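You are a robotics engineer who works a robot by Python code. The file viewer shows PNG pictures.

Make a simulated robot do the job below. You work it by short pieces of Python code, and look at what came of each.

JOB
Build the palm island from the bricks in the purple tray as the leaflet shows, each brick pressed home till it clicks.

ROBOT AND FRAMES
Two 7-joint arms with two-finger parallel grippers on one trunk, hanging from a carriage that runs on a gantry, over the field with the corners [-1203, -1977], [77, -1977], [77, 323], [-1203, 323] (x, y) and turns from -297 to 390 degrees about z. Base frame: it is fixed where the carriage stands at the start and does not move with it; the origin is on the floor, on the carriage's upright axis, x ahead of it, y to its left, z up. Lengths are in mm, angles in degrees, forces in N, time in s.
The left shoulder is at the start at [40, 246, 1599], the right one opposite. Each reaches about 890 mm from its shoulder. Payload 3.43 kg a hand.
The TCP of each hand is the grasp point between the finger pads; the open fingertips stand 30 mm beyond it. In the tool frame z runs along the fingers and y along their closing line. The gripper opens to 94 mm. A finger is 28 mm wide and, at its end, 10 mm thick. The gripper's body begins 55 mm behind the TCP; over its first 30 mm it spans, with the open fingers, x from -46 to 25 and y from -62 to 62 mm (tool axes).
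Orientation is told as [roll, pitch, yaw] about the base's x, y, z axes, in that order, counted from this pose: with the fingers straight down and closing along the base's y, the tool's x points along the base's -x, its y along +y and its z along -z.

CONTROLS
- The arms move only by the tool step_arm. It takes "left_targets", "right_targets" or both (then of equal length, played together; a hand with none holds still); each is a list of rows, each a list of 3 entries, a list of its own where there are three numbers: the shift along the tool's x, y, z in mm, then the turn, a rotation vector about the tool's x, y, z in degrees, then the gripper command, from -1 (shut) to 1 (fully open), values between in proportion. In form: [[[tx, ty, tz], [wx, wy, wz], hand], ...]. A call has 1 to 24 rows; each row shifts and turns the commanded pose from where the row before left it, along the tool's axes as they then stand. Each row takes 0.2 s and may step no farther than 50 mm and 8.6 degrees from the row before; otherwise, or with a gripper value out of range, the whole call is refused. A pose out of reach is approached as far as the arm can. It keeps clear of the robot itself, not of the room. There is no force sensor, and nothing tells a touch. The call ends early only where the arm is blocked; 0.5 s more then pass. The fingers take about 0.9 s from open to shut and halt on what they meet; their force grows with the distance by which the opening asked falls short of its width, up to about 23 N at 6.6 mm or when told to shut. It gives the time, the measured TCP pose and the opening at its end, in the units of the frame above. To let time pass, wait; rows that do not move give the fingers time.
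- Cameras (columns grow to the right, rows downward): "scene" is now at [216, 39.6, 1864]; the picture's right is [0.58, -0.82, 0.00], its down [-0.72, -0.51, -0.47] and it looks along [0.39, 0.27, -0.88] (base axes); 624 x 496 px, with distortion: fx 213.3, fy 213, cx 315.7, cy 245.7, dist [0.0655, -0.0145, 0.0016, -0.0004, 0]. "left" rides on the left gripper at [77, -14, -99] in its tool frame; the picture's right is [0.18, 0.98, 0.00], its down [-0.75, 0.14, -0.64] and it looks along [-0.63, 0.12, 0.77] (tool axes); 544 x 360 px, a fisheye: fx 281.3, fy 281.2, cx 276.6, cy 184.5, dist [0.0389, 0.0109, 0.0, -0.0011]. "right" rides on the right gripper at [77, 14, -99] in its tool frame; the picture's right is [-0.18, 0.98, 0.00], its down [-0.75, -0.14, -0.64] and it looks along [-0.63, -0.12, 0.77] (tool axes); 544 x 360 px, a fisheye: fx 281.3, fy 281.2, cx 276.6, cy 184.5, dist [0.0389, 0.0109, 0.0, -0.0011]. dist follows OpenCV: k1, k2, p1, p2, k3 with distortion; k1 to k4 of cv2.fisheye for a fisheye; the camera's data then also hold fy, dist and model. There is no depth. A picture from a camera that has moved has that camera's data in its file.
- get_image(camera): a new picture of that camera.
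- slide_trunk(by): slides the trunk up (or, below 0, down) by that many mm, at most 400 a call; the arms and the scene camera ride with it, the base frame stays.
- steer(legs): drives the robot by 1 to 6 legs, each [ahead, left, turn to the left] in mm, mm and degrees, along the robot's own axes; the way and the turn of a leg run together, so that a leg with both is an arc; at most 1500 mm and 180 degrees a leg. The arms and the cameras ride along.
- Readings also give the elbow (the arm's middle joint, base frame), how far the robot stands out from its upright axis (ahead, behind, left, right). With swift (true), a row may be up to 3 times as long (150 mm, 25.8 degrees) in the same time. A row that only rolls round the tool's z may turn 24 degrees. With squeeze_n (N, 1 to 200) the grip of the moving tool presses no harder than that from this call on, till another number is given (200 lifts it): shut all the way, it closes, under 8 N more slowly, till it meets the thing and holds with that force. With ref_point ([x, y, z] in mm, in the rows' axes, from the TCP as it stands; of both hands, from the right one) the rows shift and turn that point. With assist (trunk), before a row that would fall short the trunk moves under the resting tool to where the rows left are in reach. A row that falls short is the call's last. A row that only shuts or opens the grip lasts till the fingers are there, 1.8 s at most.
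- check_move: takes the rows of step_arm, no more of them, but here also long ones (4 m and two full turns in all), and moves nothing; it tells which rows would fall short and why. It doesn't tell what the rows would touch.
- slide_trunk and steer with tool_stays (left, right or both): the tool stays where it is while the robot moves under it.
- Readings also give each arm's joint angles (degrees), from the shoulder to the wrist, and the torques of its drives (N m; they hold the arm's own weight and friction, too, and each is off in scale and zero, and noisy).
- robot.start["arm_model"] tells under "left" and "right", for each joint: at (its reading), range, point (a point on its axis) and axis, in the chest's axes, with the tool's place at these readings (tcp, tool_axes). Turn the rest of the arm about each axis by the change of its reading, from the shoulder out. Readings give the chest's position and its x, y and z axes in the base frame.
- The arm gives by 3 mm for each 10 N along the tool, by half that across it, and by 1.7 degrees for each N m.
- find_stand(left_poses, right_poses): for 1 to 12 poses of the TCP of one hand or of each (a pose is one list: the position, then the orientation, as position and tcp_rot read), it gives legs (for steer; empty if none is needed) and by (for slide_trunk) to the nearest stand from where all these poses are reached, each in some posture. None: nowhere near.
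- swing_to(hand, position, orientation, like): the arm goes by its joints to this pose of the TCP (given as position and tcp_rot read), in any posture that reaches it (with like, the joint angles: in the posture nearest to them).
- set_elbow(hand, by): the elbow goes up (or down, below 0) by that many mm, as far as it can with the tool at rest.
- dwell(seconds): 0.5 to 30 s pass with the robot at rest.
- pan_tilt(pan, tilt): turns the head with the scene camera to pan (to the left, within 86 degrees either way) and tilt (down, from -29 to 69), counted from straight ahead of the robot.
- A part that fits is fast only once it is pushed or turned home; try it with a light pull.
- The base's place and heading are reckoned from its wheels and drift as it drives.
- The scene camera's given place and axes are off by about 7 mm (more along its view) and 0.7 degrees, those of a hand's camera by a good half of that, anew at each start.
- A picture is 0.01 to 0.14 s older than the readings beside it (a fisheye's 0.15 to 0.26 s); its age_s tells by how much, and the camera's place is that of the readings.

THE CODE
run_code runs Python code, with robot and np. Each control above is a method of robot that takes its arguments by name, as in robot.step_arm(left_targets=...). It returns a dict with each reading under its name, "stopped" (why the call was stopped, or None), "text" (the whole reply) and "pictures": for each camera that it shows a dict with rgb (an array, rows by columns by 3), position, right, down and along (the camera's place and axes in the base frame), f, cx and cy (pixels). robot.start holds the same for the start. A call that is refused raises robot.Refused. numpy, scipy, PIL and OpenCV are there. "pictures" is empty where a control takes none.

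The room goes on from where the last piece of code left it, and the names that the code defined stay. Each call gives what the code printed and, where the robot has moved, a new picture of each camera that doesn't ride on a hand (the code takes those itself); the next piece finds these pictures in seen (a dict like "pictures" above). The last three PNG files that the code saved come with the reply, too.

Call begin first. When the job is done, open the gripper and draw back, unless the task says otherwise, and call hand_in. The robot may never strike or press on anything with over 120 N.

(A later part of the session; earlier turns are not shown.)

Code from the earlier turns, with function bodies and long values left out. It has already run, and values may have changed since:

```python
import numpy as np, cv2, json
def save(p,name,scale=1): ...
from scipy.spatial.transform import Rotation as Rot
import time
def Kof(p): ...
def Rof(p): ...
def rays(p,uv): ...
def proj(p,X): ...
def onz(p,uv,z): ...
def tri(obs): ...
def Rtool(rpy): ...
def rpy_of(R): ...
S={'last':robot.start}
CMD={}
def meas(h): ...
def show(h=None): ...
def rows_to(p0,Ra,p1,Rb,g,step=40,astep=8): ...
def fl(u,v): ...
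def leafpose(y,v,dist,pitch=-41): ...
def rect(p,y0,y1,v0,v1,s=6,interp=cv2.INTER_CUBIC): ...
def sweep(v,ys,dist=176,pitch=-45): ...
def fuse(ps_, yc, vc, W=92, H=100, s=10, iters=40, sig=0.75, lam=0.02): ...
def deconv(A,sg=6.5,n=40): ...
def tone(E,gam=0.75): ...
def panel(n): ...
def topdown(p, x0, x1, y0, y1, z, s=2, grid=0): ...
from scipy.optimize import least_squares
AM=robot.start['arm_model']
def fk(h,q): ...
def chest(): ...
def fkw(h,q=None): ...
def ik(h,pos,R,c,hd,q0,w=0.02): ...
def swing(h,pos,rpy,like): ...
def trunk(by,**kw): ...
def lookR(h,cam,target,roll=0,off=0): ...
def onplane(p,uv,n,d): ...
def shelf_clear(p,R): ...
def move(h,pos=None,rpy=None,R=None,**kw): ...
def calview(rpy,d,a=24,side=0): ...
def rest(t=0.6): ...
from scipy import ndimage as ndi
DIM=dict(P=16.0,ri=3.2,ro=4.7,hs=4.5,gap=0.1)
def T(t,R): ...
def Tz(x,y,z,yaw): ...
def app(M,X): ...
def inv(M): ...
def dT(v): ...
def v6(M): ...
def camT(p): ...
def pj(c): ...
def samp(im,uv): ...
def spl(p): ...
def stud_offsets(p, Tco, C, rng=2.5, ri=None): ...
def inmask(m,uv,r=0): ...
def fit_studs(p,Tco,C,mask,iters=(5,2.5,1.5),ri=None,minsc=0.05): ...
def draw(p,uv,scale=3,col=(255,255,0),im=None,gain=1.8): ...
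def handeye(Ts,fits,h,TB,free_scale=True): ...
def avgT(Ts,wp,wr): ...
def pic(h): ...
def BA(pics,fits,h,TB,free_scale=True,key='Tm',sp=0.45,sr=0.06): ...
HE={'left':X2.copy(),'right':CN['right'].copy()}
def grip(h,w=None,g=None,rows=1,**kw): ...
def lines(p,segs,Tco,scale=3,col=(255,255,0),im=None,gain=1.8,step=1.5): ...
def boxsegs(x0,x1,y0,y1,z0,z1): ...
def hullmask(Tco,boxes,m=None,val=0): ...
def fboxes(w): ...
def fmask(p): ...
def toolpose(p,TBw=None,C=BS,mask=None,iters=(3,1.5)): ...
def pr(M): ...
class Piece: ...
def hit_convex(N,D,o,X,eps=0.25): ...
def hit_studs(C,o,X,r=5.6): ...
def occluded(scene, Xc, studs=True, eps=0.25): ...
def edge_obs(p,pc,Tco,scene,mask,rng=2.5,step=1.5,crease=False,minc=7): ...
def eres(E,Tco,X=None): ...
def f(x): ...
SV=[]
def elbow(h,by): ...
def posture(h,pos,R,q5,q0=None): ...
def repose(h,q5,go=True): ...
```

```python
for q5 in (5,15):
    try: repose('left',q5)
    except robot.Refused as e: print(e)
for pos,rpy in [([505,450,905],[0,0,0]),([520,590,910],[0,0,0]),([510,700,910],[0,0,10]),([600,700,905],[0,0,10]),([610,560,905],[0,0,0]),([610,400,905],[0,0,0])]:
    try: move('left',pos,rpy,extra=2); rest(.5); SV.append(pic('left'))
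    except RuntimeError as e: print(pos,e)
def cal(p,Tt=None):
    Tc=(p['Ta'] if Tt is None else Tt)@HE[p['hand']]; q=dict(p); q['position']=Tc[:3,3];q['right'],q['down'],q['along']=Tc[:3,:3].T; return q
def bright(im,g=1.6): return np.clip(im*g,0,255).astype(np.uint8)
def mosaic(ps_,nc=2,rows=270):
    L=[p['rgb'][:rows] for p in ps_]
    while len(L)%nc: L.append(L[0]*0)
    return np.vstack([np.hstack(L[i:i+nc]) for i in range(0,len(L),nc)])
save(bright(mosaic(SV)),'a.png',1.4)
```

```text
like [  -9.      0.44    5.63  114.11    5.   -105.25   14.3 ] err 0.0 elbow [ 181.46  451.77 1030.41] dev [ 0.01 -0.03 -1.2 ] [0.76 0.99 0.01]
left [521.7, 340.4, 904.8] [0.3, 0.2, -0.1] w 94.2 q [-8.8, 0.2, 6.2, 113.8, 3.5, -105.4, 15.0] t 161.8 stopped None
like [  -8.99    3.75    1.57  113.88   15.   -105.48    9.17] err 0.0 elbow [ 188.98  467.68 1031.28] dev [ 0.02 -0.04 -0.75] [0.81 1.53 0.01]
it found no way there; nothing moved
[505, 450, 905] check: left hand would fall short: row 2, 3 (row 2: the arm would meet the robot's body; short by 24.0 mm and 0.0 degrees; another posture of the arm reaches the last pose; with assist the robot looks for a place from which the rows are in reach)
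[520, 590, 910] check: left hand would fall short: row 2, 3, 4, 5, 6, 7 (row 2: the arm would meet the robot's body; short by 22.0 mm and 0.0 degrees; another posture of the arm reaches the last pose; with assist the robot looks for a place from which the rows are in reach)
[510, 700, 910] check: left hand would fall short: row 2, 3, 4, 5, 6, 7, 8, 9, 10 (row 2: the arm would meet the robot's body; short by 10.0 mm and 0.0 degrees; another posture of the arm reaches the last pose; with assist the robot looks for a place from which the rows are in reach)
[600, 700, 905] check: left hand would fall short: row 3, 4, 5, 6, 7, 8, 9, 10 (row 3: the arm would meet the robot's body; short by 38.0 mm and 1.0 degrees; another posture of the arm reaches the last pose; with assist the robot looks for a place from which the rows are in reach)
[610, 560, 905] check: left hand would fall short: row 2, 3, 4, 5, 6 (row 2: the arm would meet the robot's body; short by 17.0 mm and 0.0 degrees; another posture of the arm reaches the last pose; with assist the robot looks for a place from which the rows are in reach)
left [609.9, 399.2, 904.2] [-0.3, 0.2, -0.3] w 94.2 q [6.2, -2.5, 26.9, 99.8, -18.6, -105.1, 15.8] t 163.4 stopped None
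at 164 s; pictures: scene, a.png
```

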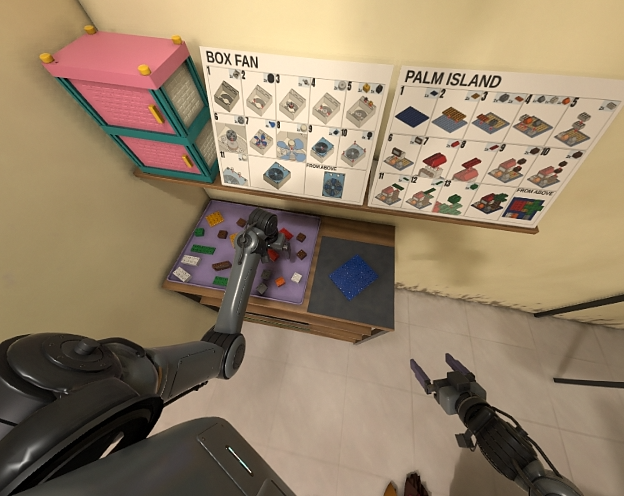

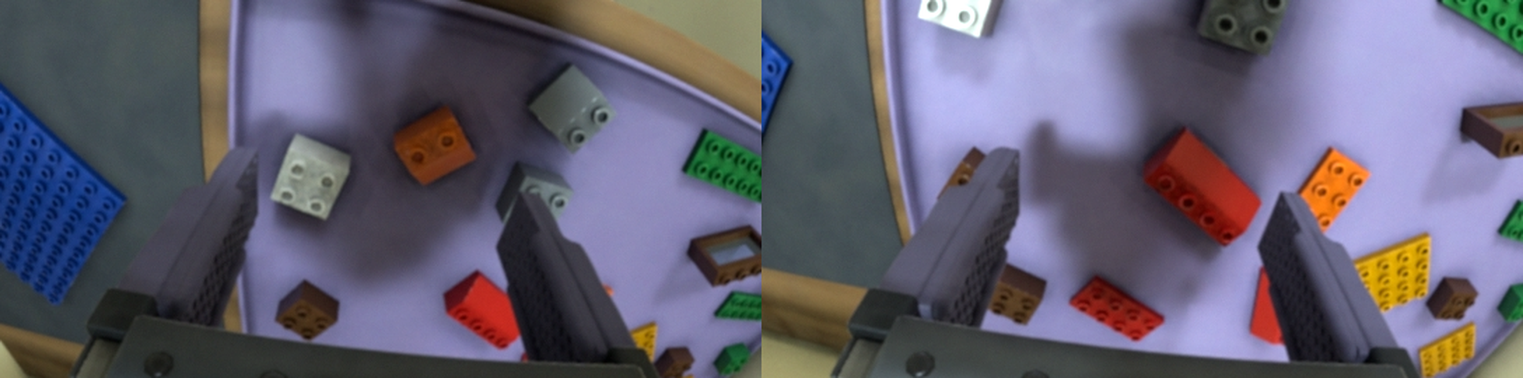

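```python
trunk(50); move('left',[605,400,905],[0,0,0]); 
try: repose('left',0)
except robot.Refused as e: print(e)
for pos,rpy in [([505,450,905],[0,0,0]),([520,590,910],[0,0,0]),([510,700,910],[0,0,10]),([600,700,905],[0,0,10]),([610,560,905],[0,0,0])]:
    try: move('left',pos,rpy,extra=2); rest(.5); SV.append(pic('left'))
    except RuntimeError as e: print(pos,e)
save(bright(mosaic(SV[2:]),1.3),'a.png',1.4)
```

```text
trunk [60.5, 229.7, 1417.9]
left [605.7, 400.3, 902.7] [0.0, -0.3, 0.4] w 94.2 q [3.4, -0.8, 24.8, 93.9, -18.8, -96.8, 18.8] t 166.0 stopped None
like [  2.2    0.77  19.42  94.9   -0.   -97.22   5.19] err 0.0 elbow [ 244.17  432.79 1080.62] dev [-0.04  0.   -2.57] [1.21 0.35 0.05]
left [605.0, 399.5, 904.8] [-0.1, -0.4, 0.3] w 94.2 q [2.1, 0.6, 19.9, 94.7, -1.3, -96.6, 6.2] t 167.0 stopped None
left [504.7, 450.0, 904.6] [-0.1, -0.4, 0.3] w 94.2 q [-13.0, -7.5, 27.8, 111.5, -3.1, -96.3, -0.8] t 168.2 stopped None
left [520.2, 590.2, 909.5] [-0.1, -0.4, 0.2] w 94.2 q [-3.0, -5.6, 52.4, 104.2, -6.0, -97.8, -21.9] t 170.0 stopped None
left [511.2, 697.6, 909.5] [-0.1, 0.0, 10.1] w 94.2 q [1.5, 1.6, 66.1, 95.4, -4.5, -97.6, -27.0] t 171.8 stopped None
left [601.6, 698.2, 904.9] [-0.1, 0.0, 10.1] w 94.2 q [8.2, 12.6, 57.5, 79.1, -2.4, -94.1, -21.4] t 173.5 stopped None
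left [609.8, 559.0, 904.6] [-0.1, -0.2, 0.0] w 94.2 q [4.5, 3.7, 41.7, 90.3, -1.8, -96.0, -15.4] t 175.3 stopped None
at 176 s; pictures: scene, a.png
```

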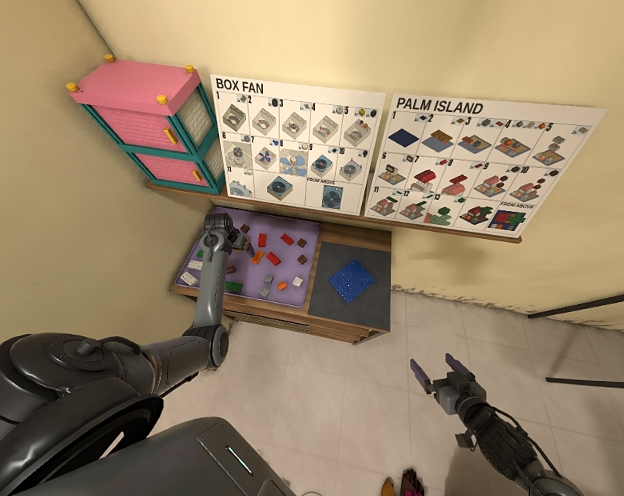

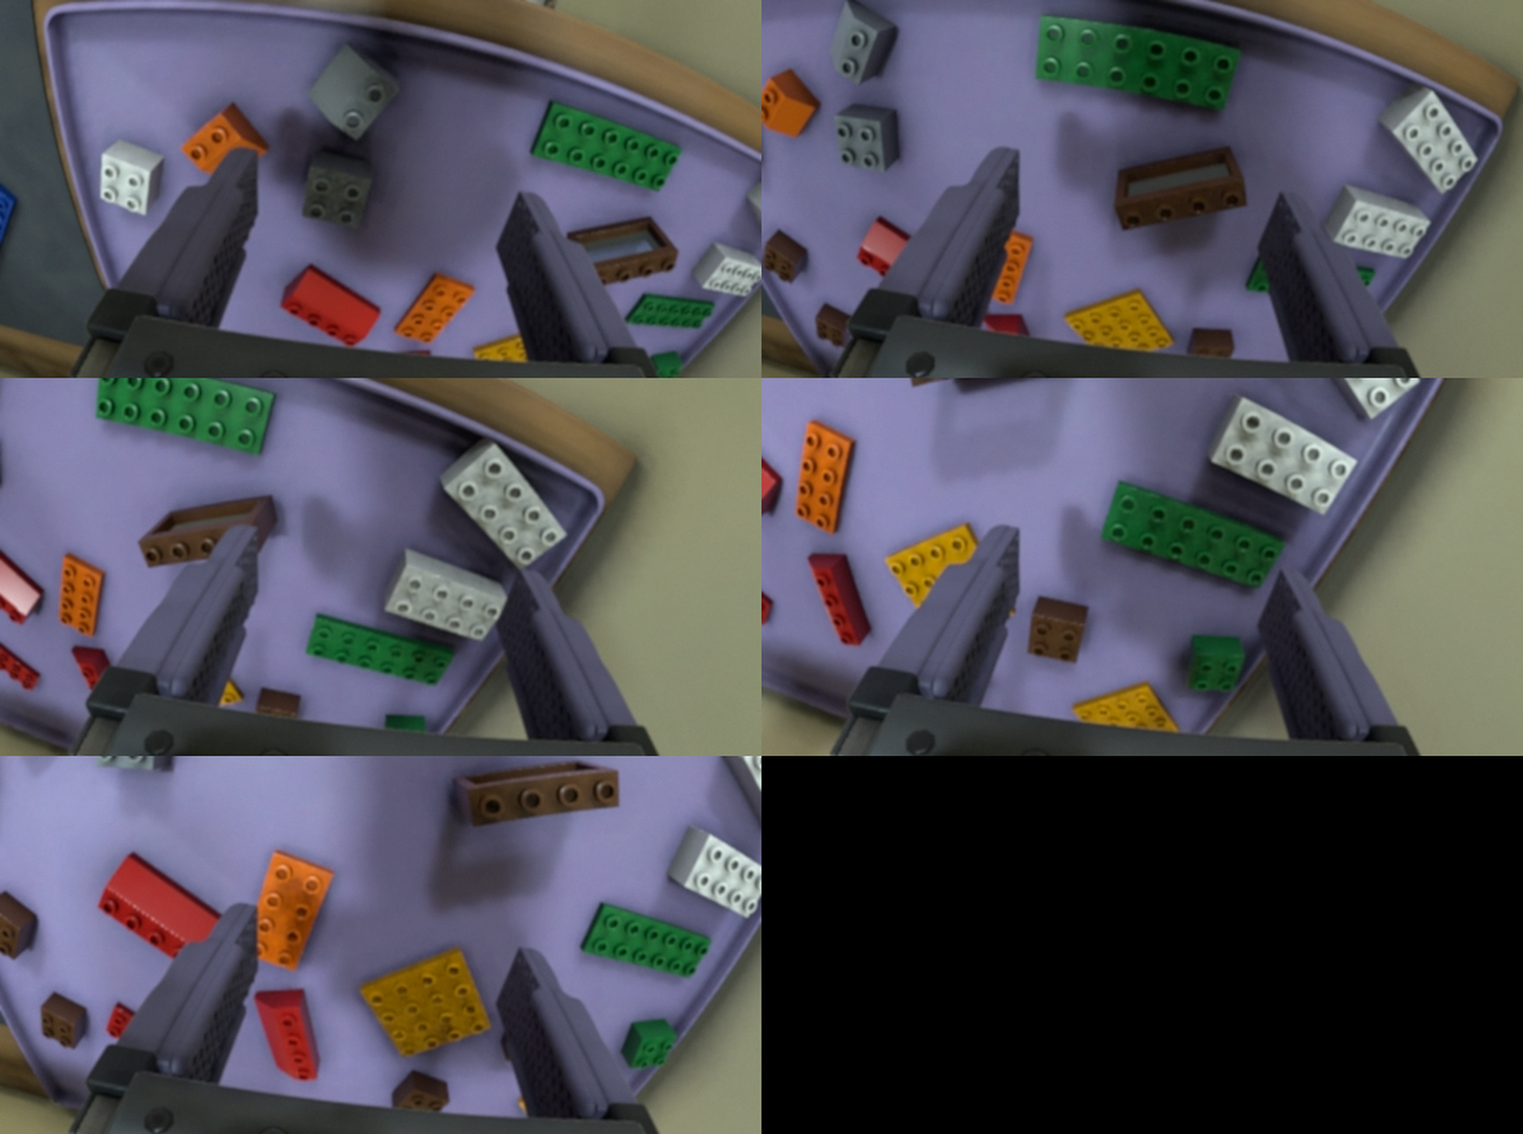

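```python
DIM['hs']=4.4
BASE=Piece('base',10,8,5.4)
hb,hp=19.2,6.4
SPEC={'y1':(4,4,hp,0,762,742,43),'y2':(4,4,hp,0,681,598,36),'gp1':(6,2,hp,0,604,726,90),'gp2':(6,2,hp,0,485,577,90),
'wA':(4,2,hb,0,545,748,90),'wB':(4,2,hb,0,485,752,66),'win':(4,1,2*hb,0,543,613,117),'op':(4,2,hp,0,632,507,-12),
'rs1':(2,4,hb,1,716,513,-77),'rs2':(2,4,hb,1,637,437,148),'rp':(4,2,hp,0,745,402,60),'gry':(2,2,hb,0,543,426,0),'gs':(2,2,hb,1,487,428,-120),
'os':(2,2,hb,1,525,365,38),'w2':(2,2,hb,0,550,302,-15),'b1':(2,2,hb,0,763,616,-15),'b2':(2,2,hb,0,686,673,3),'b3':(2,2,hb,0,737,330,-25),'b4':(2,2,hb,0,655,307,-35),'gb':(2,2,hb,0,683,771,5)}
PCS={k:Piece(k,v[0],v[1],v[2],bool(v[3])) for k,v in SPEC.items()}
TRAY={k:Tz(v[4],v[5]+2,806,v[6]) for k,v in SPEC.items()}
def observe(p,pc,Tco,scene,mask,rng=2.5,studs=True,edges=True,crease=False,srng=None):
    O=dict(E=None,c=np.zeros((0,3)),u=np.zeros((0,2)),w=np.zeros((0,1)))
    if edges:
        E=edge_obs(p,pc,Tco,scene,mask,rng,crease=crease); O['E']=E if len(E['w']) else None
    if studs:
        a=np.linspace(0,2*np.pi,6,endpoint=False); ring=np.c_[np.cos(a)*4.3,np.sin(a)*4.3,0*a+0.3]
        Xc=app(Tco,(pc.C[:,None]+ring).reshape(-1,3))
        ok=(inmask(mask,pj(Xc),1)&(Xc[:,2]>20)&~occluded([s for s in scene if s[0] is not pc],Xc)).reshape(-1,6).all(1)
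        o_=inv(Tco)[:3,3]; dv=o_-pc.C; ok&=dv[:,2]/np.linalg.norm(dv,axis=1)>0.4
        c=pc.C[ok]
        if len(c):
            o=stud_offsets(p,Tco,c,srng or max(1.5,round(rng*2.4)/4),2.9); g=o[:,2]>0.05
            O['c']=c[g];O['u']=pj(app(Tco,c+np.c_[o[:,:2],np.zeros(len(o))]))[g];O['w']=np.clip(o[g,2]/0.25,0.3,1)[:,None]
    return O
def ores(O,Tco,dh=0.,we=0.4):
    r=[((pj(app(Tco,O['c']+[0,0,dh]))-O['u'])*O['w']).ravel()]
    if O['E'] is not None:
        X=O['E']['X']
        if dh: X=X+np.c_[0*X[:,:2],dh*(X[:,2]>4)]
        r.append(eres(O['E'],Tco,X)*O['E']['w']); return r[0],r[1]
    return r[0],np.zeros(0)
def rob(e,s): e=e/s; return np.sign(e)*np.sqrt(np.log1p(e*e))
def ocost(O,Tco,s=0.35,dh=0.):
    a,b=ores(O,Tco,dh); return np.r_[rob(a,s),0.45*rob(b,s*1.2)]
def mask_of(p):
    if 'mask' not in p: p['mask']=fmask(p)
    return p['mask']
def fit_world(k,pics,Tw,others,rngs=(7,5,3,2),freez=False,freeh=False,verbose=True):
    pc=PCS[k]; dh=0
    for rng in rngs:
        obs=[]
        for p in pics:
            Tc=inv(p.get('Tv',p['Ta'])@HE[p['hand']]); Tco=Tc@Tw
            if Tco[2,3]<30 or np.linalg.norm(Tco[:3,3])>330 or not inmask(np.ones((360,544),np.uint8),pj(Tco[:3,3])[None])[0]: continue
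            sc=[(pc,Tco)]+[(PCS[j],Tc@Tj) for j,Tj in others.items() if j!=k and np.linalg.norm(Tj[:2,3]-Tw[:2,3])<110]
            obs.append((observe(p,pc,Tco,sc,mask_of(p),rng,studs=rng<=5),Tc))
        def Tx(x): return Tw@Tz(x[0],x[1],x[2]*freez,x[3])
        f=lambda x:np.concatenate([ocost(O,Tc@Tx(x),max(.4,rng/3.5),x[4]*freeh) for O,Tc in obs]+[x*0.02])
        s=least_squares(f,np.zeros(5)); Tw=Tx(s.x); dh=s.x[4]*freeh
    if verbose:
        rs=[ores(O,Tc@Tw,dh) for O,Tc in obs]; a=np.concatenate([r[0] for r in rs]);b=np.concatenate([r[1] for r in rs])
        print(k.ljust(4),v6(Tw)[[0,1,2,5]],'dh %.2f'%dh,'views',len(obs),'studs',len(a)//2,'%.2f'%(np.median(np.abs(a)) if len(a) else 0),'edges',len(b),'%.2f'%(np.median(np.abs(b)) if len(b) else 0))
    return Tw
t0=time.time()
for k in TRAY:
    Tw=fit_world(k,SV,TRAY[k],TRAY,(8,7,5,3),verbose=False); TRAY[k]=fit_world(k,SV,Tw,TRAY,(3,2.5),freez=True,freeh=True)
print(time.time()-t0)
def overlay(p,objs,scale=3,gain=1.4,Tt=None,im=None,col=(255,255,0)):
    Tc=inv((p.get('Tv',p['Ta']) if Tt is None else Tt)@HE[p['hand']]); sc=[(pc,Tc@Tw) for pc,Tw in objs]; pts=[]
    a=np.linspace(0,2*np.pi,10,endpoint=False); ring=np.c_[np.cos(a)*4.7,np.sin(a)*4.7,0*a]
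    for pc,Tco in sc:
        X=np.vstack([np.linspace(e[0],e[1],int(np.linalg.norm(np.subtract(e[0],e[1]))/2)+2) for e in pc.E]+[(pc.C[:,None]+ring).reshape(-1,3)])
        Xc=app(Tco,X); pts.append(Xc[(Xc[:,2]>10)&~occluded(sc,Xc,False,0.15)])
    return draw(p,pj(np.vstack(pts)),scale,col,im,gain)
ob=[(PCS[k],TRAY[k]) for k in TRAY]
save(np.vstack([overlay(SV[i],ob)[:800] for i in (2,4)]),'a.png');save(np.vstack([overlay(SV[i],ob)[:800] for i in (1,6)]),'b.png')
```

```text
y1   [762. 744. 806.  43.] dh 0.00 views 1 studs 0 0.00 edges 0 0.00
y2   [682.82 599.58 805.27  35.5 ] dh -1.97 views 5 studs 1 0.55 edges 240 0.29
gp1  [606.85 729.05 806.6   90.46] dh -3.56 views 4 studs 0 0.00 edges 347 0.45
gp2  [486.42 579.26 808.65  89.45] dh -5.05 views 5 studs 7 0.36 edges 461 0.30
wA   [547.36 747.55 805.38  88.63] dh -0.93 views 4 studs 21 0.29 edges 425 0.17
wB   [484.28 752.99 805.68  66.01] dh -0.62 views 2 studs 8 0.11 edges 244 0.22
win  [544.04 612.12 807.94 113.24] dh -4.14 views 5 studs 1 0.19 edges 293 0.45
op   [632.14 508.62 806.86 -15.01] dh -2.73 views 7 studs 2 0.14 edges 307 0.62
rs1  [715.99 513.62 807.05 -75.73] dh -2.00 views 3 studs 1 0.24 edges 164 0.45
rs2  [634.94 436.78 808.69 147.46] dh -4.34 views 5 studs 1 0.27 edges 239 0.38
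rp   [745.81 403.47 805.98  58.03] dh 0.00 views 2 studs 0 0.00 edges 18 0.12
gry  [541.46 430.67 804.87  -3.62] dh -0.37 views 4 studs 2 0.18 edges 88 0.18
gs   [ 484.72  430.68  808.06 -118.55] dh -4.28 views 3 studs 1 0.23 edges 152 0.13
os   [523.41 368.53 804.98  41.2 ] dh -0.61 views 3 studs 2 0.12 edges 186 0.26
w2   [548.47 306.33 803.91 -16.49] dh 0.07 views 2 studs 8 0.20 edges 143 0.23
b1   [763. 618. 806. -15.] dh 0.00 views 2 studs 0 0.00 edges 0 0.00
b2   [695.32 672.69 796.63   3.61] dh -0.17 views 3 studs 2 0.28 edges 80 0.13
b3   [737.79 331.63 805.99 -23.84] dh 0.00 views 1 studs 0 0.00 edges 13 0.02
b4   [646.88 316.88 814.8  -38.27] dh 7.31 views 4 studs 0 0.00 edges 40 0.16
gb   [685.51 778.04 799.05  16.85] dh -0.53 views 1 studs 2 0.07 edges 51 0.13
19.647496223449707
at 176 s; pictures: a.png, b.png
```

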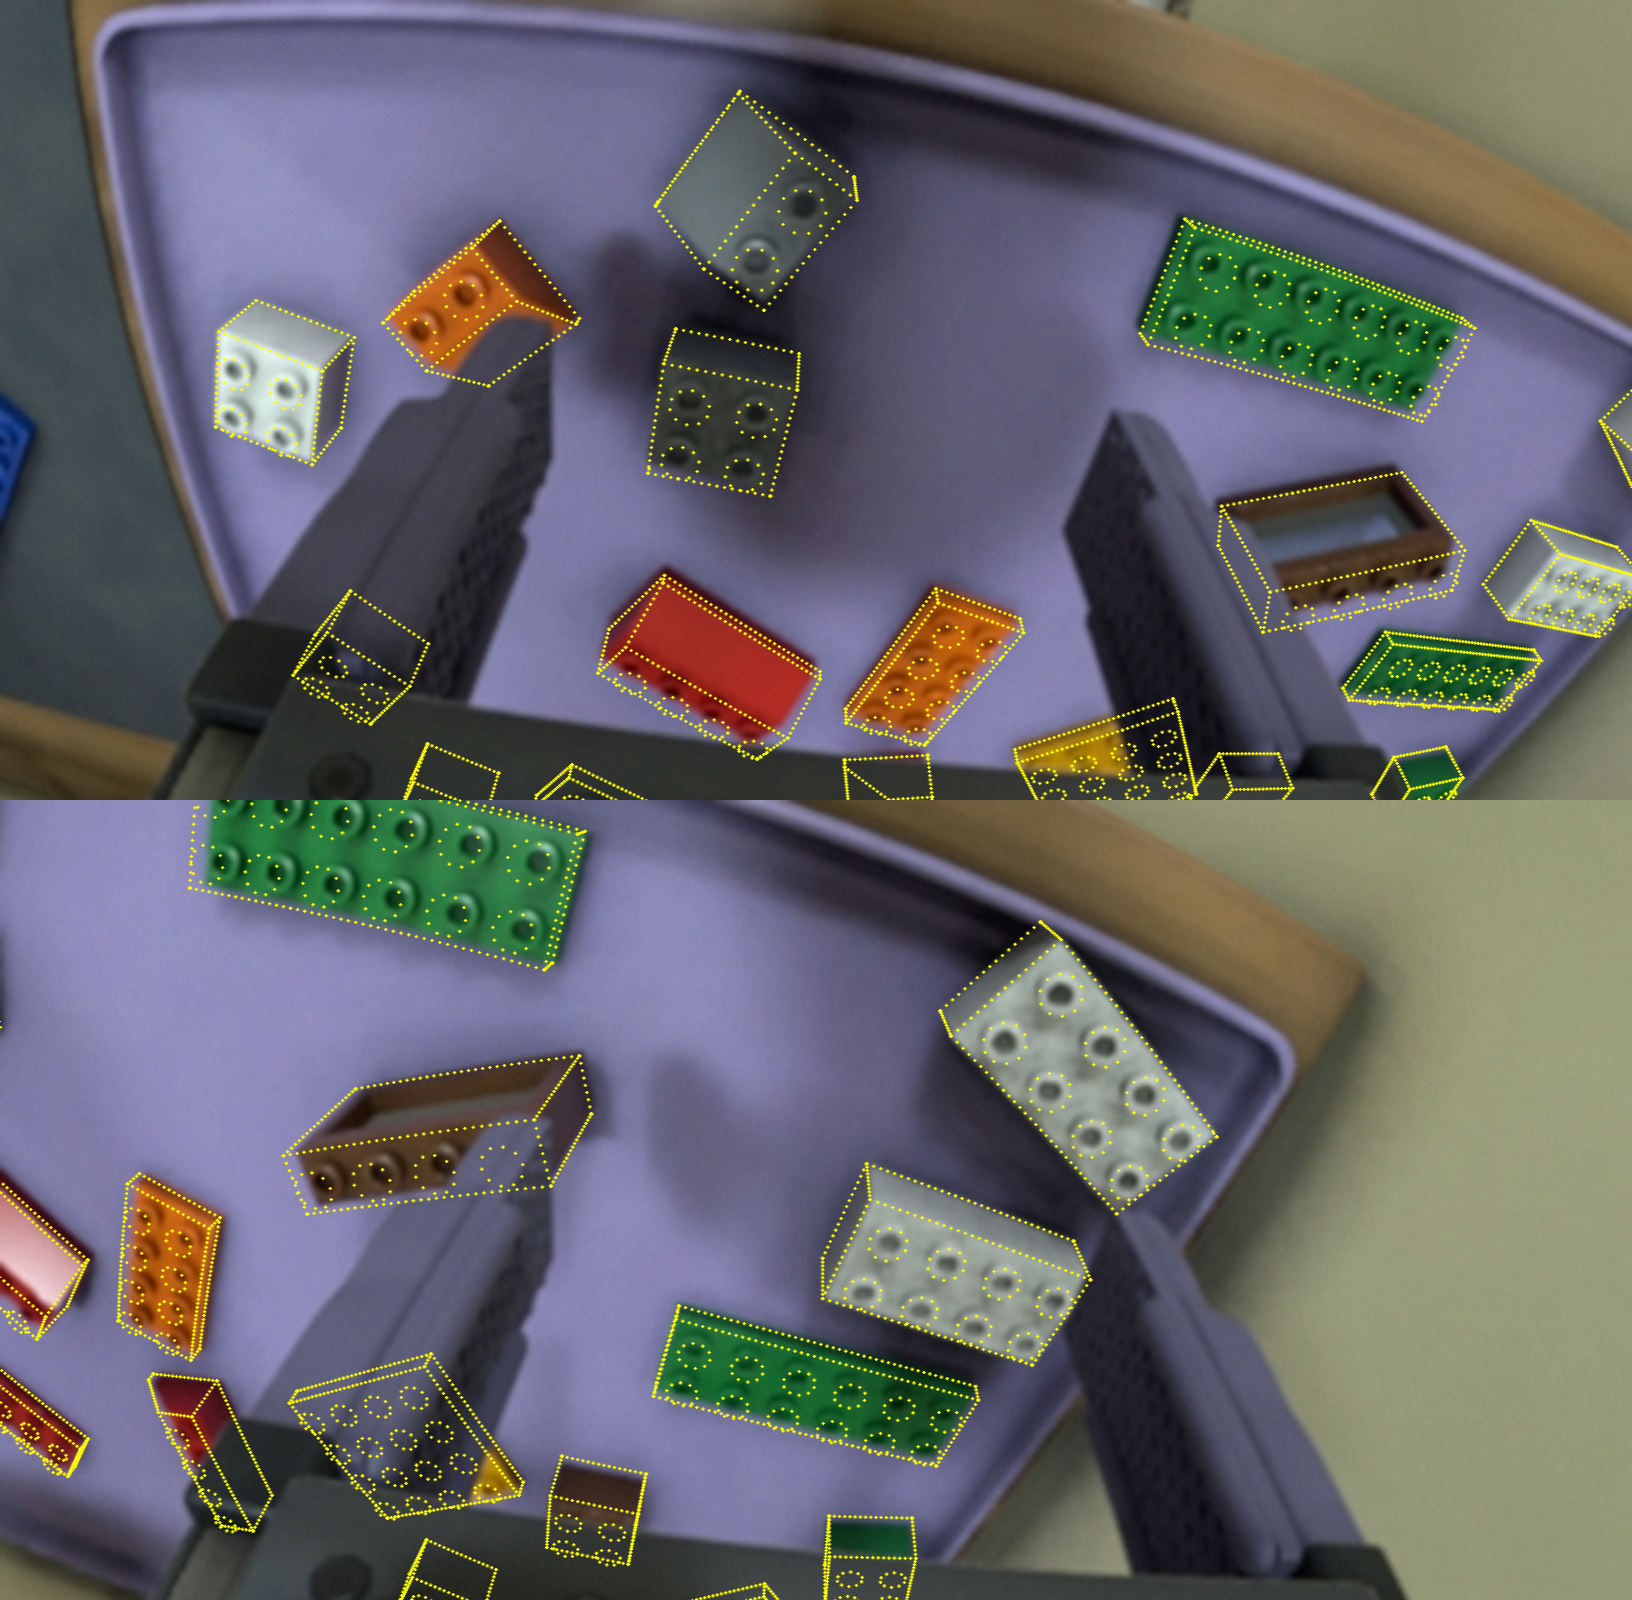

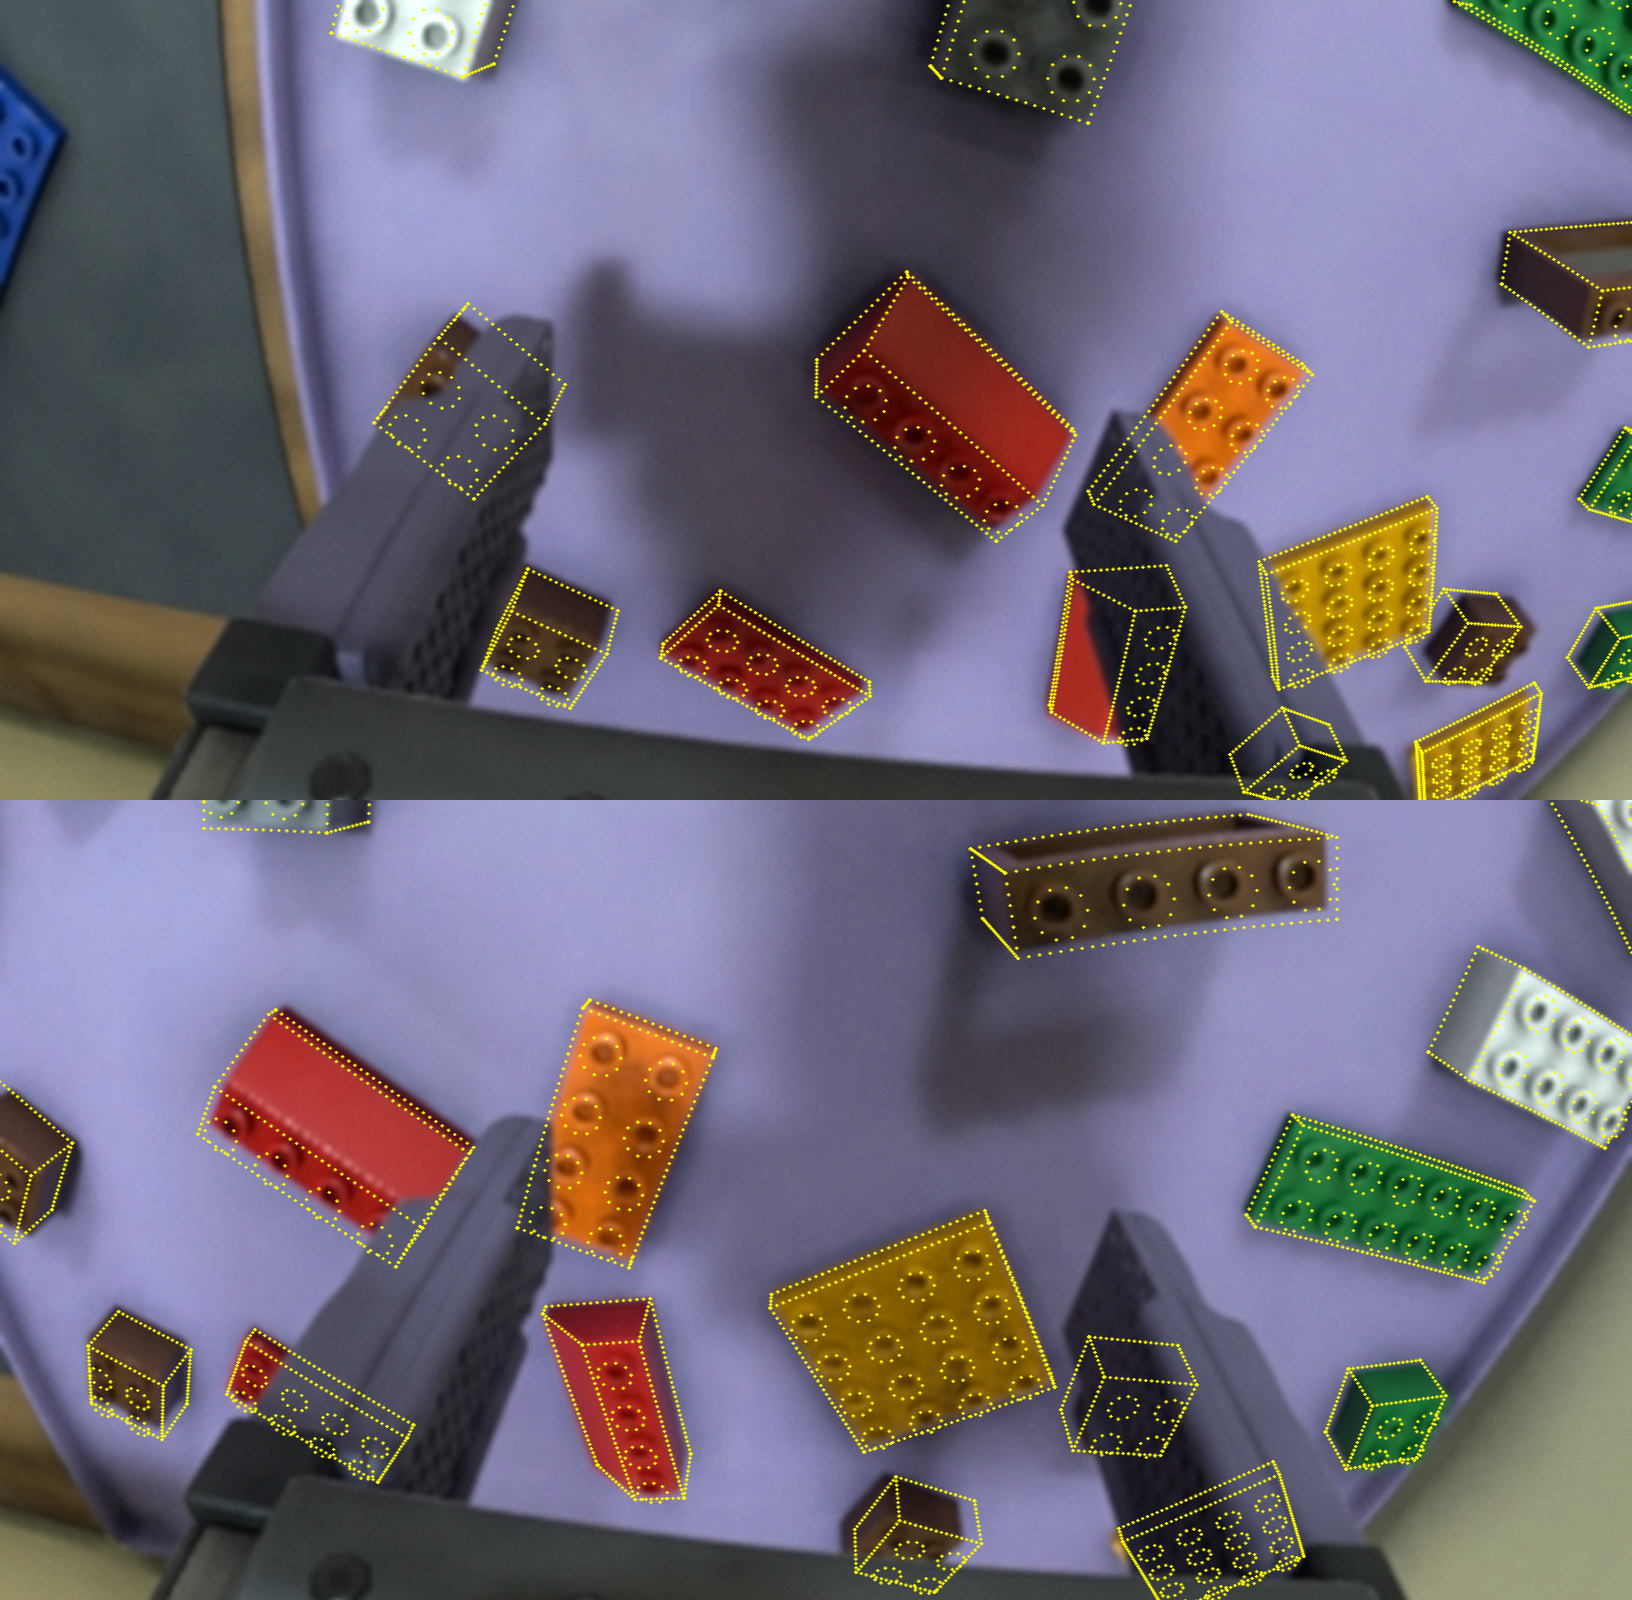

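```python
TRAY={k:Tz(v[4]+2,v[5]+3,802.5,v[6]) for k,v in SPEC.items()}
for k in TRAY:
    TRAY[k]=fit_world(k,SV,TRAY[k],TRAY,(8,7,5,4,3),verbose=False); fit_world(k,SV,TRAY[k],TRAY,(4,3,2.5),freez=True,freeh=True)
ob=[(PCS[k],TRAY[k]) for k in TRAY]
save(np.vstack([overlay(SV[i],ob)[:800] for i in (2,6)]),'a.png')
```

```text
y1   [764.  745.  802.5  43. ] dh 0.00 views 1 studs 0 0.00 edges 0 0.00
y2   [682.83 599.61 805.24  35.47] dh -1.77 views 5 studs 3 0.33 edges 242 0.31
gp1  [606.77 729.03 806.77  90.48] dh -3.50 views 4 studs 0 0.00 edges 350 0.43
gp2  [486.45 579.3  808.56  89.41] dh -4.75 views 5 studs 6 0.49 edges 431 0.28
wA   [547.35 747.54 805.4   88.62] dh -0.91 views 4 studs 20 0.29 edges 425 0.17
wB   [484.28 752.99 805.83  66.04] dh -0.74 views 2 studs 7 0.11 edges 243 0.22
win  [543.97 612.19 807.85 113.25] dh -4.25 views 5 studs 2 0.14 edges 308 0.47
op   [632.05 508.7  807.21 -14.95] dh -2.79 views 7 studs 1 0.21 edges 305 0.65
rs1  [718.1  512.25 804.28 -76.26] dh -0.83 views 3 studs 1 0.51 edges 151 0.24
rs2  [634.67 436.82 810.59 146.75] dh -5.04 views 5 studs 0 0.00 edges 177 0.33
rp   [749.01 403.45 802.48  58.11] dh 0.00 views 2 studs 0 0.00 edges 18 0.13
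gry  [540.08 430.23 803.92  -4.72] dh 0.18 views 4 studs 10 0.14 edges 84 0.13
gs   [ 485.06  430.77  809.05 -119.43] dh -4.69 views 3 studs 0 0.00 edges 148 0.21
os   [523.41 368.53 804.98  41.2 ] dh -0.61 views 3 studs 2 0.12 edges 186 0.26
w2   [548.47 306.33 803.92 -16.5 ] dh 0.06 views 2 studs 8 0.20 edges 143 0.22
b1   [765.  619.  802.5 -15. ] dh 0.00 views 2 studs 0 0.00 edges 0 0.00
b2   [693.33 672.63 799.32   3.85] dh -1.15 views 3 studs 4 0.34 edges 79 0.20
b3   [741.64 331.77 802.47 -23.66] dh 0.00 views 1 studs 0 0.00 edges 13 0.03
b4   [656.23 309.64 804.53 -36.02] dh -0.93 views 4 studs 0 0.00 edges 39 0.10
gb   [686.09 778.52 798.21  16.86] dh -0.41 views 1 studs 2 0.05 edges 53 0.14
at 176 s; pictures: a.png
```

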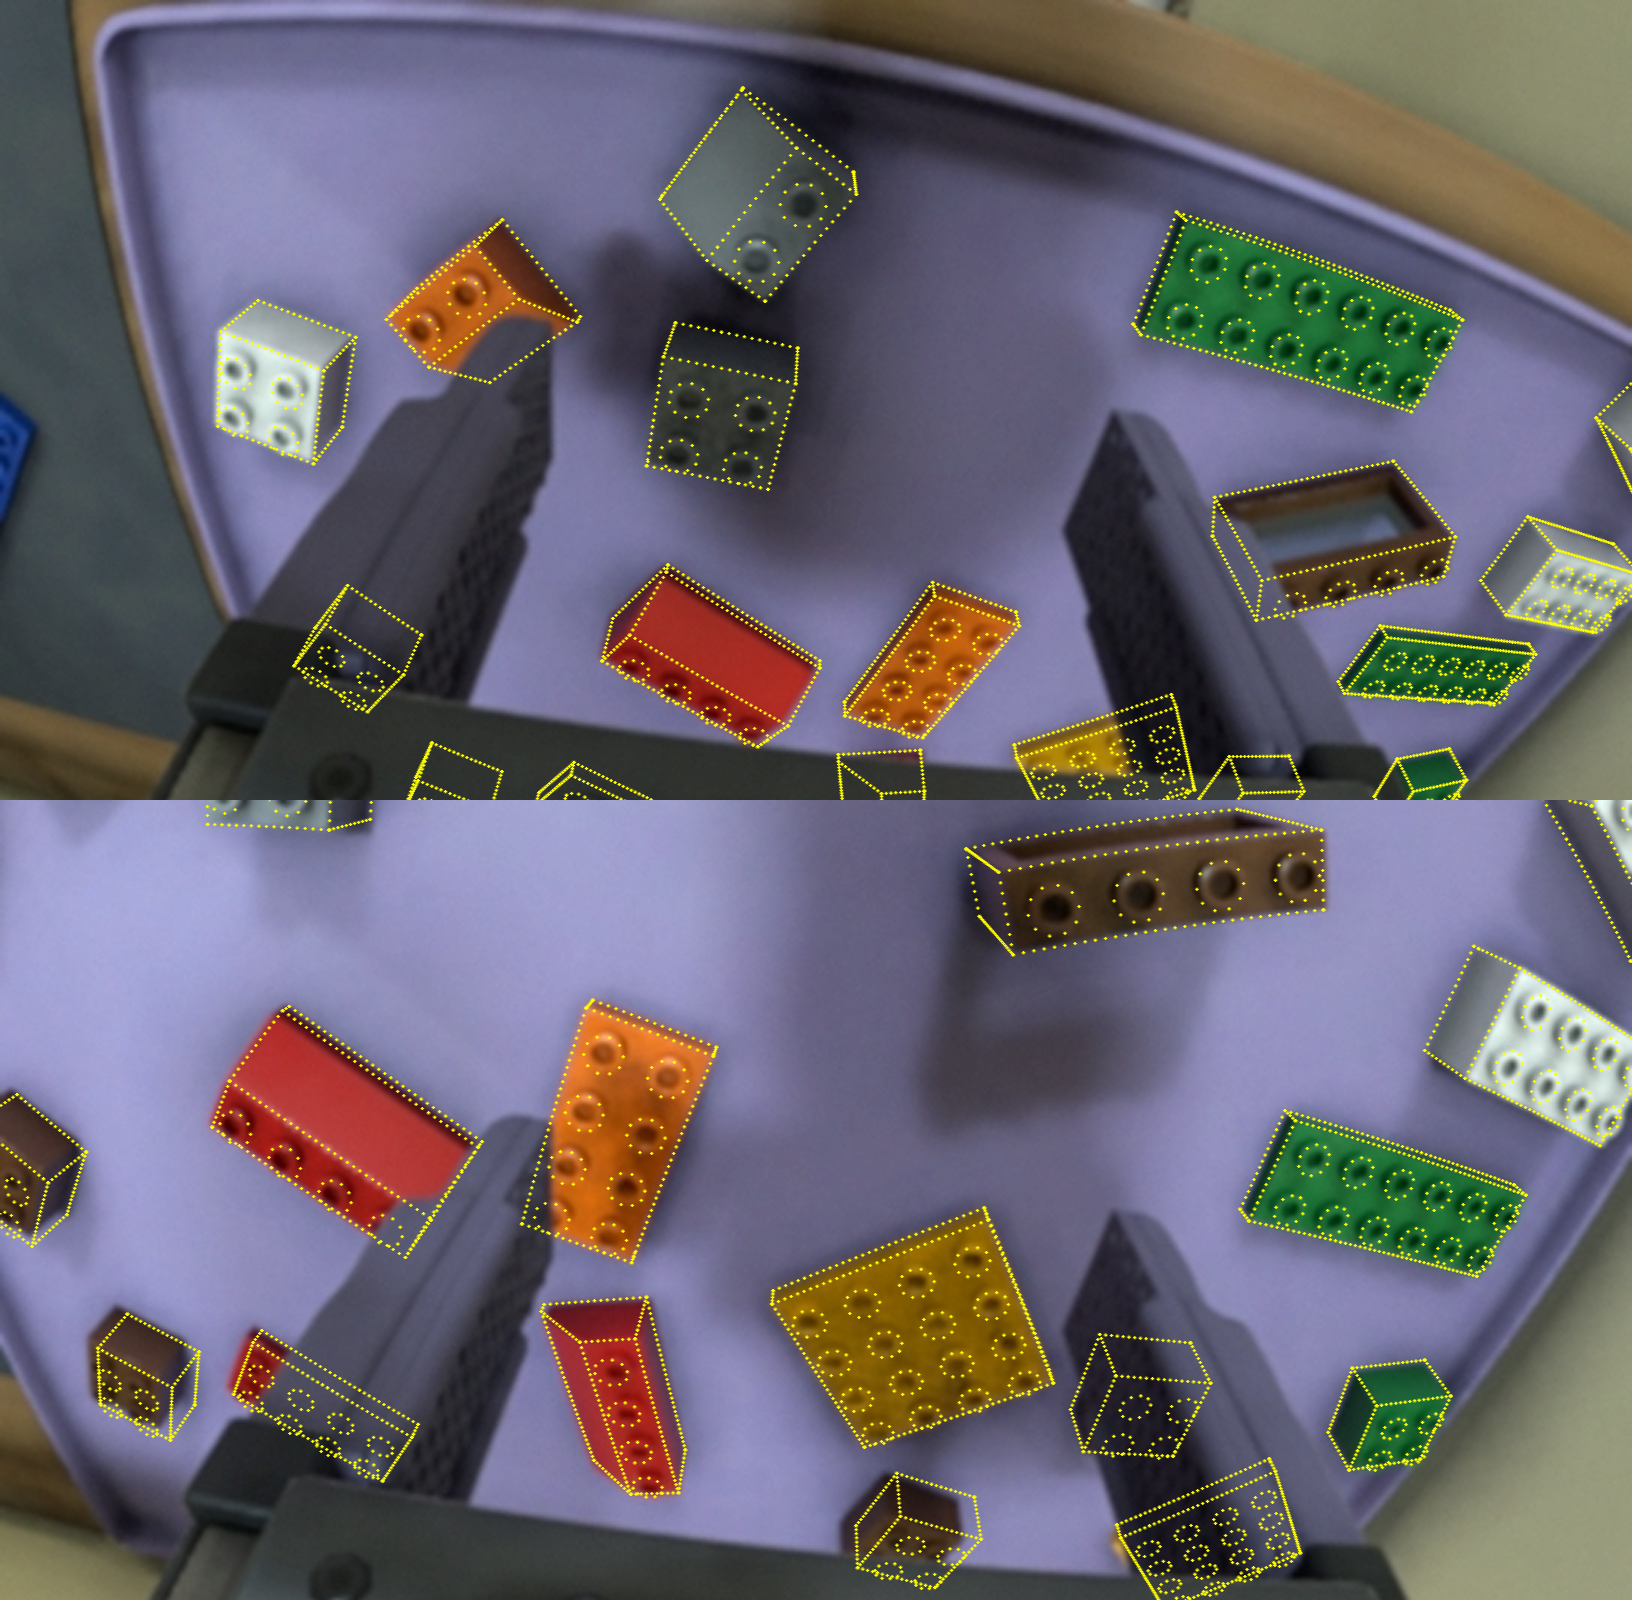

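```python
def edge_obs(p,pc,Tco,scene,mask,rng=2.5,step=1.5,crease=False,minc=7):
    Ti=inv(Tco);o=Ti[:3,3]; front=(pc.N@o-pc.D)>0; Xs=[];Ns=[];Us=[];Ws=[];Is=[]
    cen=pj(app(Tco,pc.V.mean(0))); I=spl(p); ds=0.25; so=np.arange(-rng-3,rng+3+1e-6,ds)
    for ei,(a,b,f1,f2) in enumerate(pc.E):
        sil=front[f1]!=front[f2]
        if not sil and not(crease and front[f1]): continue
        a=np.array(a,float);b=np.array(b,float);L=np.linalg.norm(b-a)
        if L<5: continue
        t=(b-a)/L; X=a+np.arange(2,L-1.99,step)[:,None]*t
        Xc=app(Tco,X); uv=pj(Xc); tv=pj(app(Tco,X+t*.5))-uv; sc=np.linalg.norm(tv,axis=1,keepdims=True)*2
        if sc.mean()<0.35: continue
        tv/=sc/2; nv=np.c_[-tv[:,1],tv[:,0]]
        if ((uv-cen)*nv).sum()<0: nv=-nv
        ff=f1 if front[f1] else f2; Vf=pc.V[np.abs(pc.V@pc.N[ff]-pc.D[ff])<1e-6]; km=len(X)//2
        Vp=Vf-((Vf-X[km])@t)[:,None]*t; wid=np.abs((pj(app(Tco,Vp))-uv[km])@nv[km]).max()
        ok=inmask(mask,uv,3)&~occluded(scene,Xc-Xc/np.linalg.norm(Xc,axis=1,keepdims=True)*0.3)
        if sil: # keep away from the piece's own studs
            ok&=np.linalg.norm(uv[:,None]-pj(app(Tco,pc.C))[None],axis=2).min(1)>281/np.linalg.norm(Xc,axis=1)*4.2+1
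        if not ok.any(): continue
        X,uv,tv,nv=X[ok],uv[ok],tv[ok],nv[ok]
        Pf=sum(samp(I,uv[:,None]+nv[:,None]*so[None,:,None]+tv[:,None]*k) for k in(-1.2,0,1.2))/3
        m=int(3/ds); thin=wid<6
        for k in range(len(X)):
            pf=Pf[k]
            if sil:
                bg=pf[-m:].mean(0)+2;fg=pf[:m].mean(0)+2
                if thin: fh=fg/np.linalg.norm(fg);e=-(bg-(bg@fh)*fh)
                else: bh=bg/np.linalg.norm(bg);e=fg-(fg@bh)*bh
                c=np.linalg.norm(e)
                if c<minc: continue
                gr=-np.gradient(ndi.gaussian_filter1d(pf@e/c,2))
            else:
                gr=np.abs(np.gradient(ndi.gaussian_filter1d(pf.sum(1)/1.7,2)))
            j=m+np.argmax(gr[m:-m]*np.exp(-.5*(so[m:-m]/(rng*1.2))**2))
            for _ in range(3): j+=int(np.argmax(gr[j-1:j+2]))-1
            if j<=m or j>=len(so)-m-1 or gr[j]<max(gr[j-1],gr[j+1]): continue
            st=gr[j]/ds*3
            if st<minc: continue
            off=so[j]+ds*.5*(gr[j-1]-gr[j+1])/(gr[j-1]-2*gr[j]+gr[j+1]-1e-9)
            Xs.append(X[k]);Ns.append(nv[k]);Us.append(uv[k]+nv[k]*off);Ws.append(min(1,st/30)*((.6 if thin else 1) if sil else .5));Is.append(ei)
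    return dict(X=np.array(Xs).reshape(-1,3),n=np.array(Ns).reshape(-1,2),u=np.array(Us).reshape(-1,2),w=np.array(Ws),i=np.array(Is,int))
# joint fit of survey views: per-view pose corrections, piece xy/yaw, floor z, plate height, brick height
keys=[k for k in TRAY if k not in('y1','b1','b3','rp')]
OB=[]
for i,p in enumerate(SV):
    Tc=inv(p['Ta']@HE['left']); sc=[(PCS[k],Tc@TRAY[k]) for k in TRAY]
    for k in keys:
        Tco=Tc@TRAY[k]
        if Tco[2,3]<30 or np.linalg.norm(Tco[:3,3])>300 or not inmask(np.ones((360,544),np.uint8),pj(Tco[:3,3])[None])[0]: continue
        OB.append((i,keys.index(k),observe(p,PCS[k],Tco,sc,mask_of(p),2.5,srng=2)))
nk=len(keys)
def f(x,parts=False):
    z,dp,db,dw=x[:4]; xp=x[4:4+3*nk].reshape(-1,3); xv=x[4+3*nk:].reshape(-1,6); o=[(xv/[.4,.4,.4,.06,.06,.06]).ravel(),xp.ravel()*.01,x[:4]*.01]
    Tcs=[inv(p['Ta']@dT(d)@HE['left']) for p,d in zip(SV,xv)]
    for i,j,O in OB:
        k=keys[j];h=PCS[k].h
        o.append(ocost(O,Tcs[i]@TRAY[k]@Tz(xp[j,0],xp[j,1],z,xp[j,2]),.35,dp if h<10 else db if h<30 else dw))
    return np.concatenate(o)
s=least_squares(f,np.zeros(4+3*nk+6*len(SV)),max_nfev=15); print(s.x[:4],np.sqrt(np.diag(np.linalg.inv(s.jac.T@s.jac)))[:4]); print(s.x[4+3*nk:].reshape(-1,6)); print(sum(len(O['c']) for _,_,O in OB))
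```

```text
[ 2.26 -1.44 -1.12 -1.72] [0.26 0.14 0.14 0.26]
[[ 0.27  0.08  0.21 -0.02  0.02  0.02]
 [ 0.56 -0.56 -0.14  0.03  0.02 -0.03]
 [-0.17  0.42 -0.36  0.04 -0.03 -0.08]
 [-0.43  0.6   0.32  0.05 -0.02 -0.04]
 [ 0.38 -0.36  0.23  0.04  0.02  0.02]
 [-0.36 -0.14 -0.48  0.07 -0.01  0.04]
 [-0.17 -0.05  0.23  0.01  0.   -0.01]]
203
at 176 s; pictures: none, as the robot has not moved
```

```python
ZF=803.4
for k in TRAY:
    TRAY[k][2,3]=ZF; TRAY[k]=fit_world(k,SV,TRAY[k],TRAY,(5,3,2.5),verbose=False)
def yawof(M): return np.degrees(np.arctan2(M[1,0],M[0,0]))
def wrap(a): return (a+180)%360-180
def rectpts(Tw,x0,x1,y0,y1,n=12):
    c=np.array([[x0,y0,0],[x1,y0,0],[x1,y1,0],[x0,y1,0],[x0,y0,0]],float)
    return app(Tw,np.vstack([np.linspace(c[i],c[i+1],n) for i in range(4)]))
def dist_piece(pc,Tw,X):
    L=app(inv(Tw),X); d=np.abs(L[:,:2])-[pc.nx*8,pc.ny*8]
    return (np.linalg.norm(np.maximum(d,0),axis=1)+np.minimum(d.max(1),0)).min()
def clearance(k,yaw,w,off=(0,0)):
    Tt=Tz(*TRAY[k][:3,3],yaw)@Tz(off[0],off[1],0,0)
    X=np.vstack([rectpts(Tt,-14,14,w/2,w/2+10),rectpts(Tt,-14,14,-w/2-10,-w/2)])
    d={j:round(float(dist_piece(PCS[j],TRAY[j],X)),1) for j in TRAY if j!=k}
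    return sorted(d.items(),key=lambda t:t[1])[:2],'x %.0f..%.0f y %.0f..%.0f'%(X[:,0].min(),X[:,0].max(),X[:,1].min(),X[:,1].max())
for k in TRAY:
    y=yawof(TRAY[k]); pc=PCS[k]; print(k,TRAY[k][:2,3],round(y,1))
    for dy,wd in((0,pc.ny*16),(90,pc.nx*16)):
        if wd<80: print('     yaw %.0f width %d'%((y+dy+90)%180-90,wd),clearance(k,y+dy,wd+12))
```

```text
y1 [764. 745.] 43.0
     yaw 43 width 64 ([('gb', 20.0), ('b1', 68.1)], 'x 721..807 y 700..790')
     yaw -47 width 64 ([('b2', 34.0), ('gb', 42.9)], 'x 719..809 y 702..788')
y2 [682.71 599.64] 35.2
     yaw 35 width 64 ([('b2', 11.3), ('rs1', 27.8)], 'x 644..722 y 552..647')
     yaw -55 width 64 ([('b1', 17.0), ('b2', 20.6)], 'x 635..730 y 561..639')
gp1 [606.78 728.64] 90.5
     yaw -89 width 32 ([('wA', 11.2), ('gb', 34.9)], 'x 575..639 y 714..743')
gp2 [486.46 579.36] 89.4
     yaw 89 width 32 ([('win', 22.6), ('op', 93.4)], 'x 454..519 y 565..594')
wA [547.6 748.1] 88.5
     yaw 89 width 32 ([('wB', 9.0), ('gp1', 10.5)], 'x 515..580 y 733..763')
     yaw -1 width 64 ([('wB', 24.6), ('gp1', 29.3)], 'x 532..563 y 700..796')
wB [484.5  753.65] 66.1
     yaw 66 width 32 ([('wA', 12.3), ('gp1', 71.1)], 'x 450..519 y 728..779')
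     yaw -24 width 64 ([('wA', 18.9), ('gp1', 75.2)], 'x 452..517 y 704..803')
win [543.68 611.8 ] 114.4
     yaw -66 width 16 ([('gp2', 13.2), ('gp1', 55.8)], 'x 516..571 y 589..634')
     yaw 24 width 64 ([('gp2', 18.2), ('op', 50.8)], 'x 511..576 y 562..661')
op [632.81 508.99] -14.8
     yaw -15 width 32 ([('rs2', 2.3), ('y2', 27.8)], 'x 611..654 y 474..544')
     yaw 75 width 64 ([('rs1', 3.2), ('rs2', 25.6)], 'x 583..683 y 483..535')
rs1 [718.63 512.06] -76.2
     yaw -76 width 64 ([('op', 1.4), ('rs2', 31.7)], 'x 669..769 y 487..537')
     yaw 14 width 32 ([('y2', 25.4), ('op', 34.8)], 'x 697..740 y 478..546')
rs2 [635.46 436.95] 147.2
     yaw -33 width 64 ([('op', 3.0), ('rs1', 26.4)], 'x 598..673 y 389..485')
     yaw 57 width 32 ([('op', 29.8), ('gry', 43.4)], 'x 601..670 y 408..466')
rp [746.97 402.74] 59.3
     yaw 59 width 32 ([('b3', 33.4), ('rs2', 64.2)], 'x 712..782 y 374..431')
     yaw -31 width 64 ([('b3', 1.8), ('rs1', 52.8)], 'x 710..783 y 354..451')
gry [540.48 430.18] -4.5
     yaw -4 width 32 ([('os', 8.3), ('gs', 27.3)], 'x 524..557 y 397..463')
     yaw 86 width 32 ([('gs', 2.6), ('os', 28.2)], 'x 507..573 y 414..447')
gs [484.56 430.71] -119.2
     yaw 61 width 32 ([('gry', 4.9), ('os', 22.0)], 'x 450..519 y 403..459')
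     yaw -29 width 32 ([('gry', 14.1), ('os', 32.8)], 'x 457..512 y 396..465')
os [523.79 368.34] 40.9
     yaw 41 width 32 ([('w2', 9.7), ('gry', 16.9)], 'x 492..555 y 335..402')
     yaw -49 width 32 ([('gry', 14.3), ('w2', 27.7)], 'x 490..557 y 337..400')
w2 [548.74 306.16] -16.5
     yaw -17 width 32 ([('os', 18.3), ('b4', 68.7)], 'x 526..571 y 271..341')
     yaw 73 width 32 ([('os', 17.1), ('b4', 51.6)], 'x 514..583 y 284..329')
b1 [765. 619.] -15.0
     yaw -15 width 32 ([('y2', 15.9), ('y1', 46.3)], 'x 743..787 y 584..654')
     yaw 75 width 32 ([('y2', 15.2), ('b2', 36.2)], 'x 730..800 y 597..641')
b2 [688.68 672.58] 4.1
     yaw 4 width 32 ([('y2', -2.6), ('y1', 41.5)], 'x 672..705 y 640..705')
     yaw -86 width 32 ([('y2', 23.5), ('gp1', 32.6)], 'x 656..722 y 656..689')
b3 [740.81 332.13] -23.8
     yaw -24 width 32 ([('rp', 1.5), ('b4', 35.7)], 'x 715..767 y 297..367')
     yaw 66 width 32 ([('rp', 20.6), ('b4', 33.1)], 'x 706..776 y 306..358')
b4 [657.16 308.86] -36.3
     yaw -36 width 32 ([('b3', 32.4), ('w2', 63.2)], 'x 627..687 y 275..343')
     yaw 54 width 32 ([('b3', 36.4), ('w2', 54.4)], 'x 623..691 y 279..339')
gb [682.06 775.16] 16.5
     yaw 17 width 32 ([('y1', 14.3), ('gp1', 42.9)], 'x 660..705 y 741..810')
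     yaw -73 width 32 ([('y1', 19.1), ('gp1', 25.2)], 'x 647..717 y 753..798')
at 176 s; pictures: none, as the robot has not moved
```

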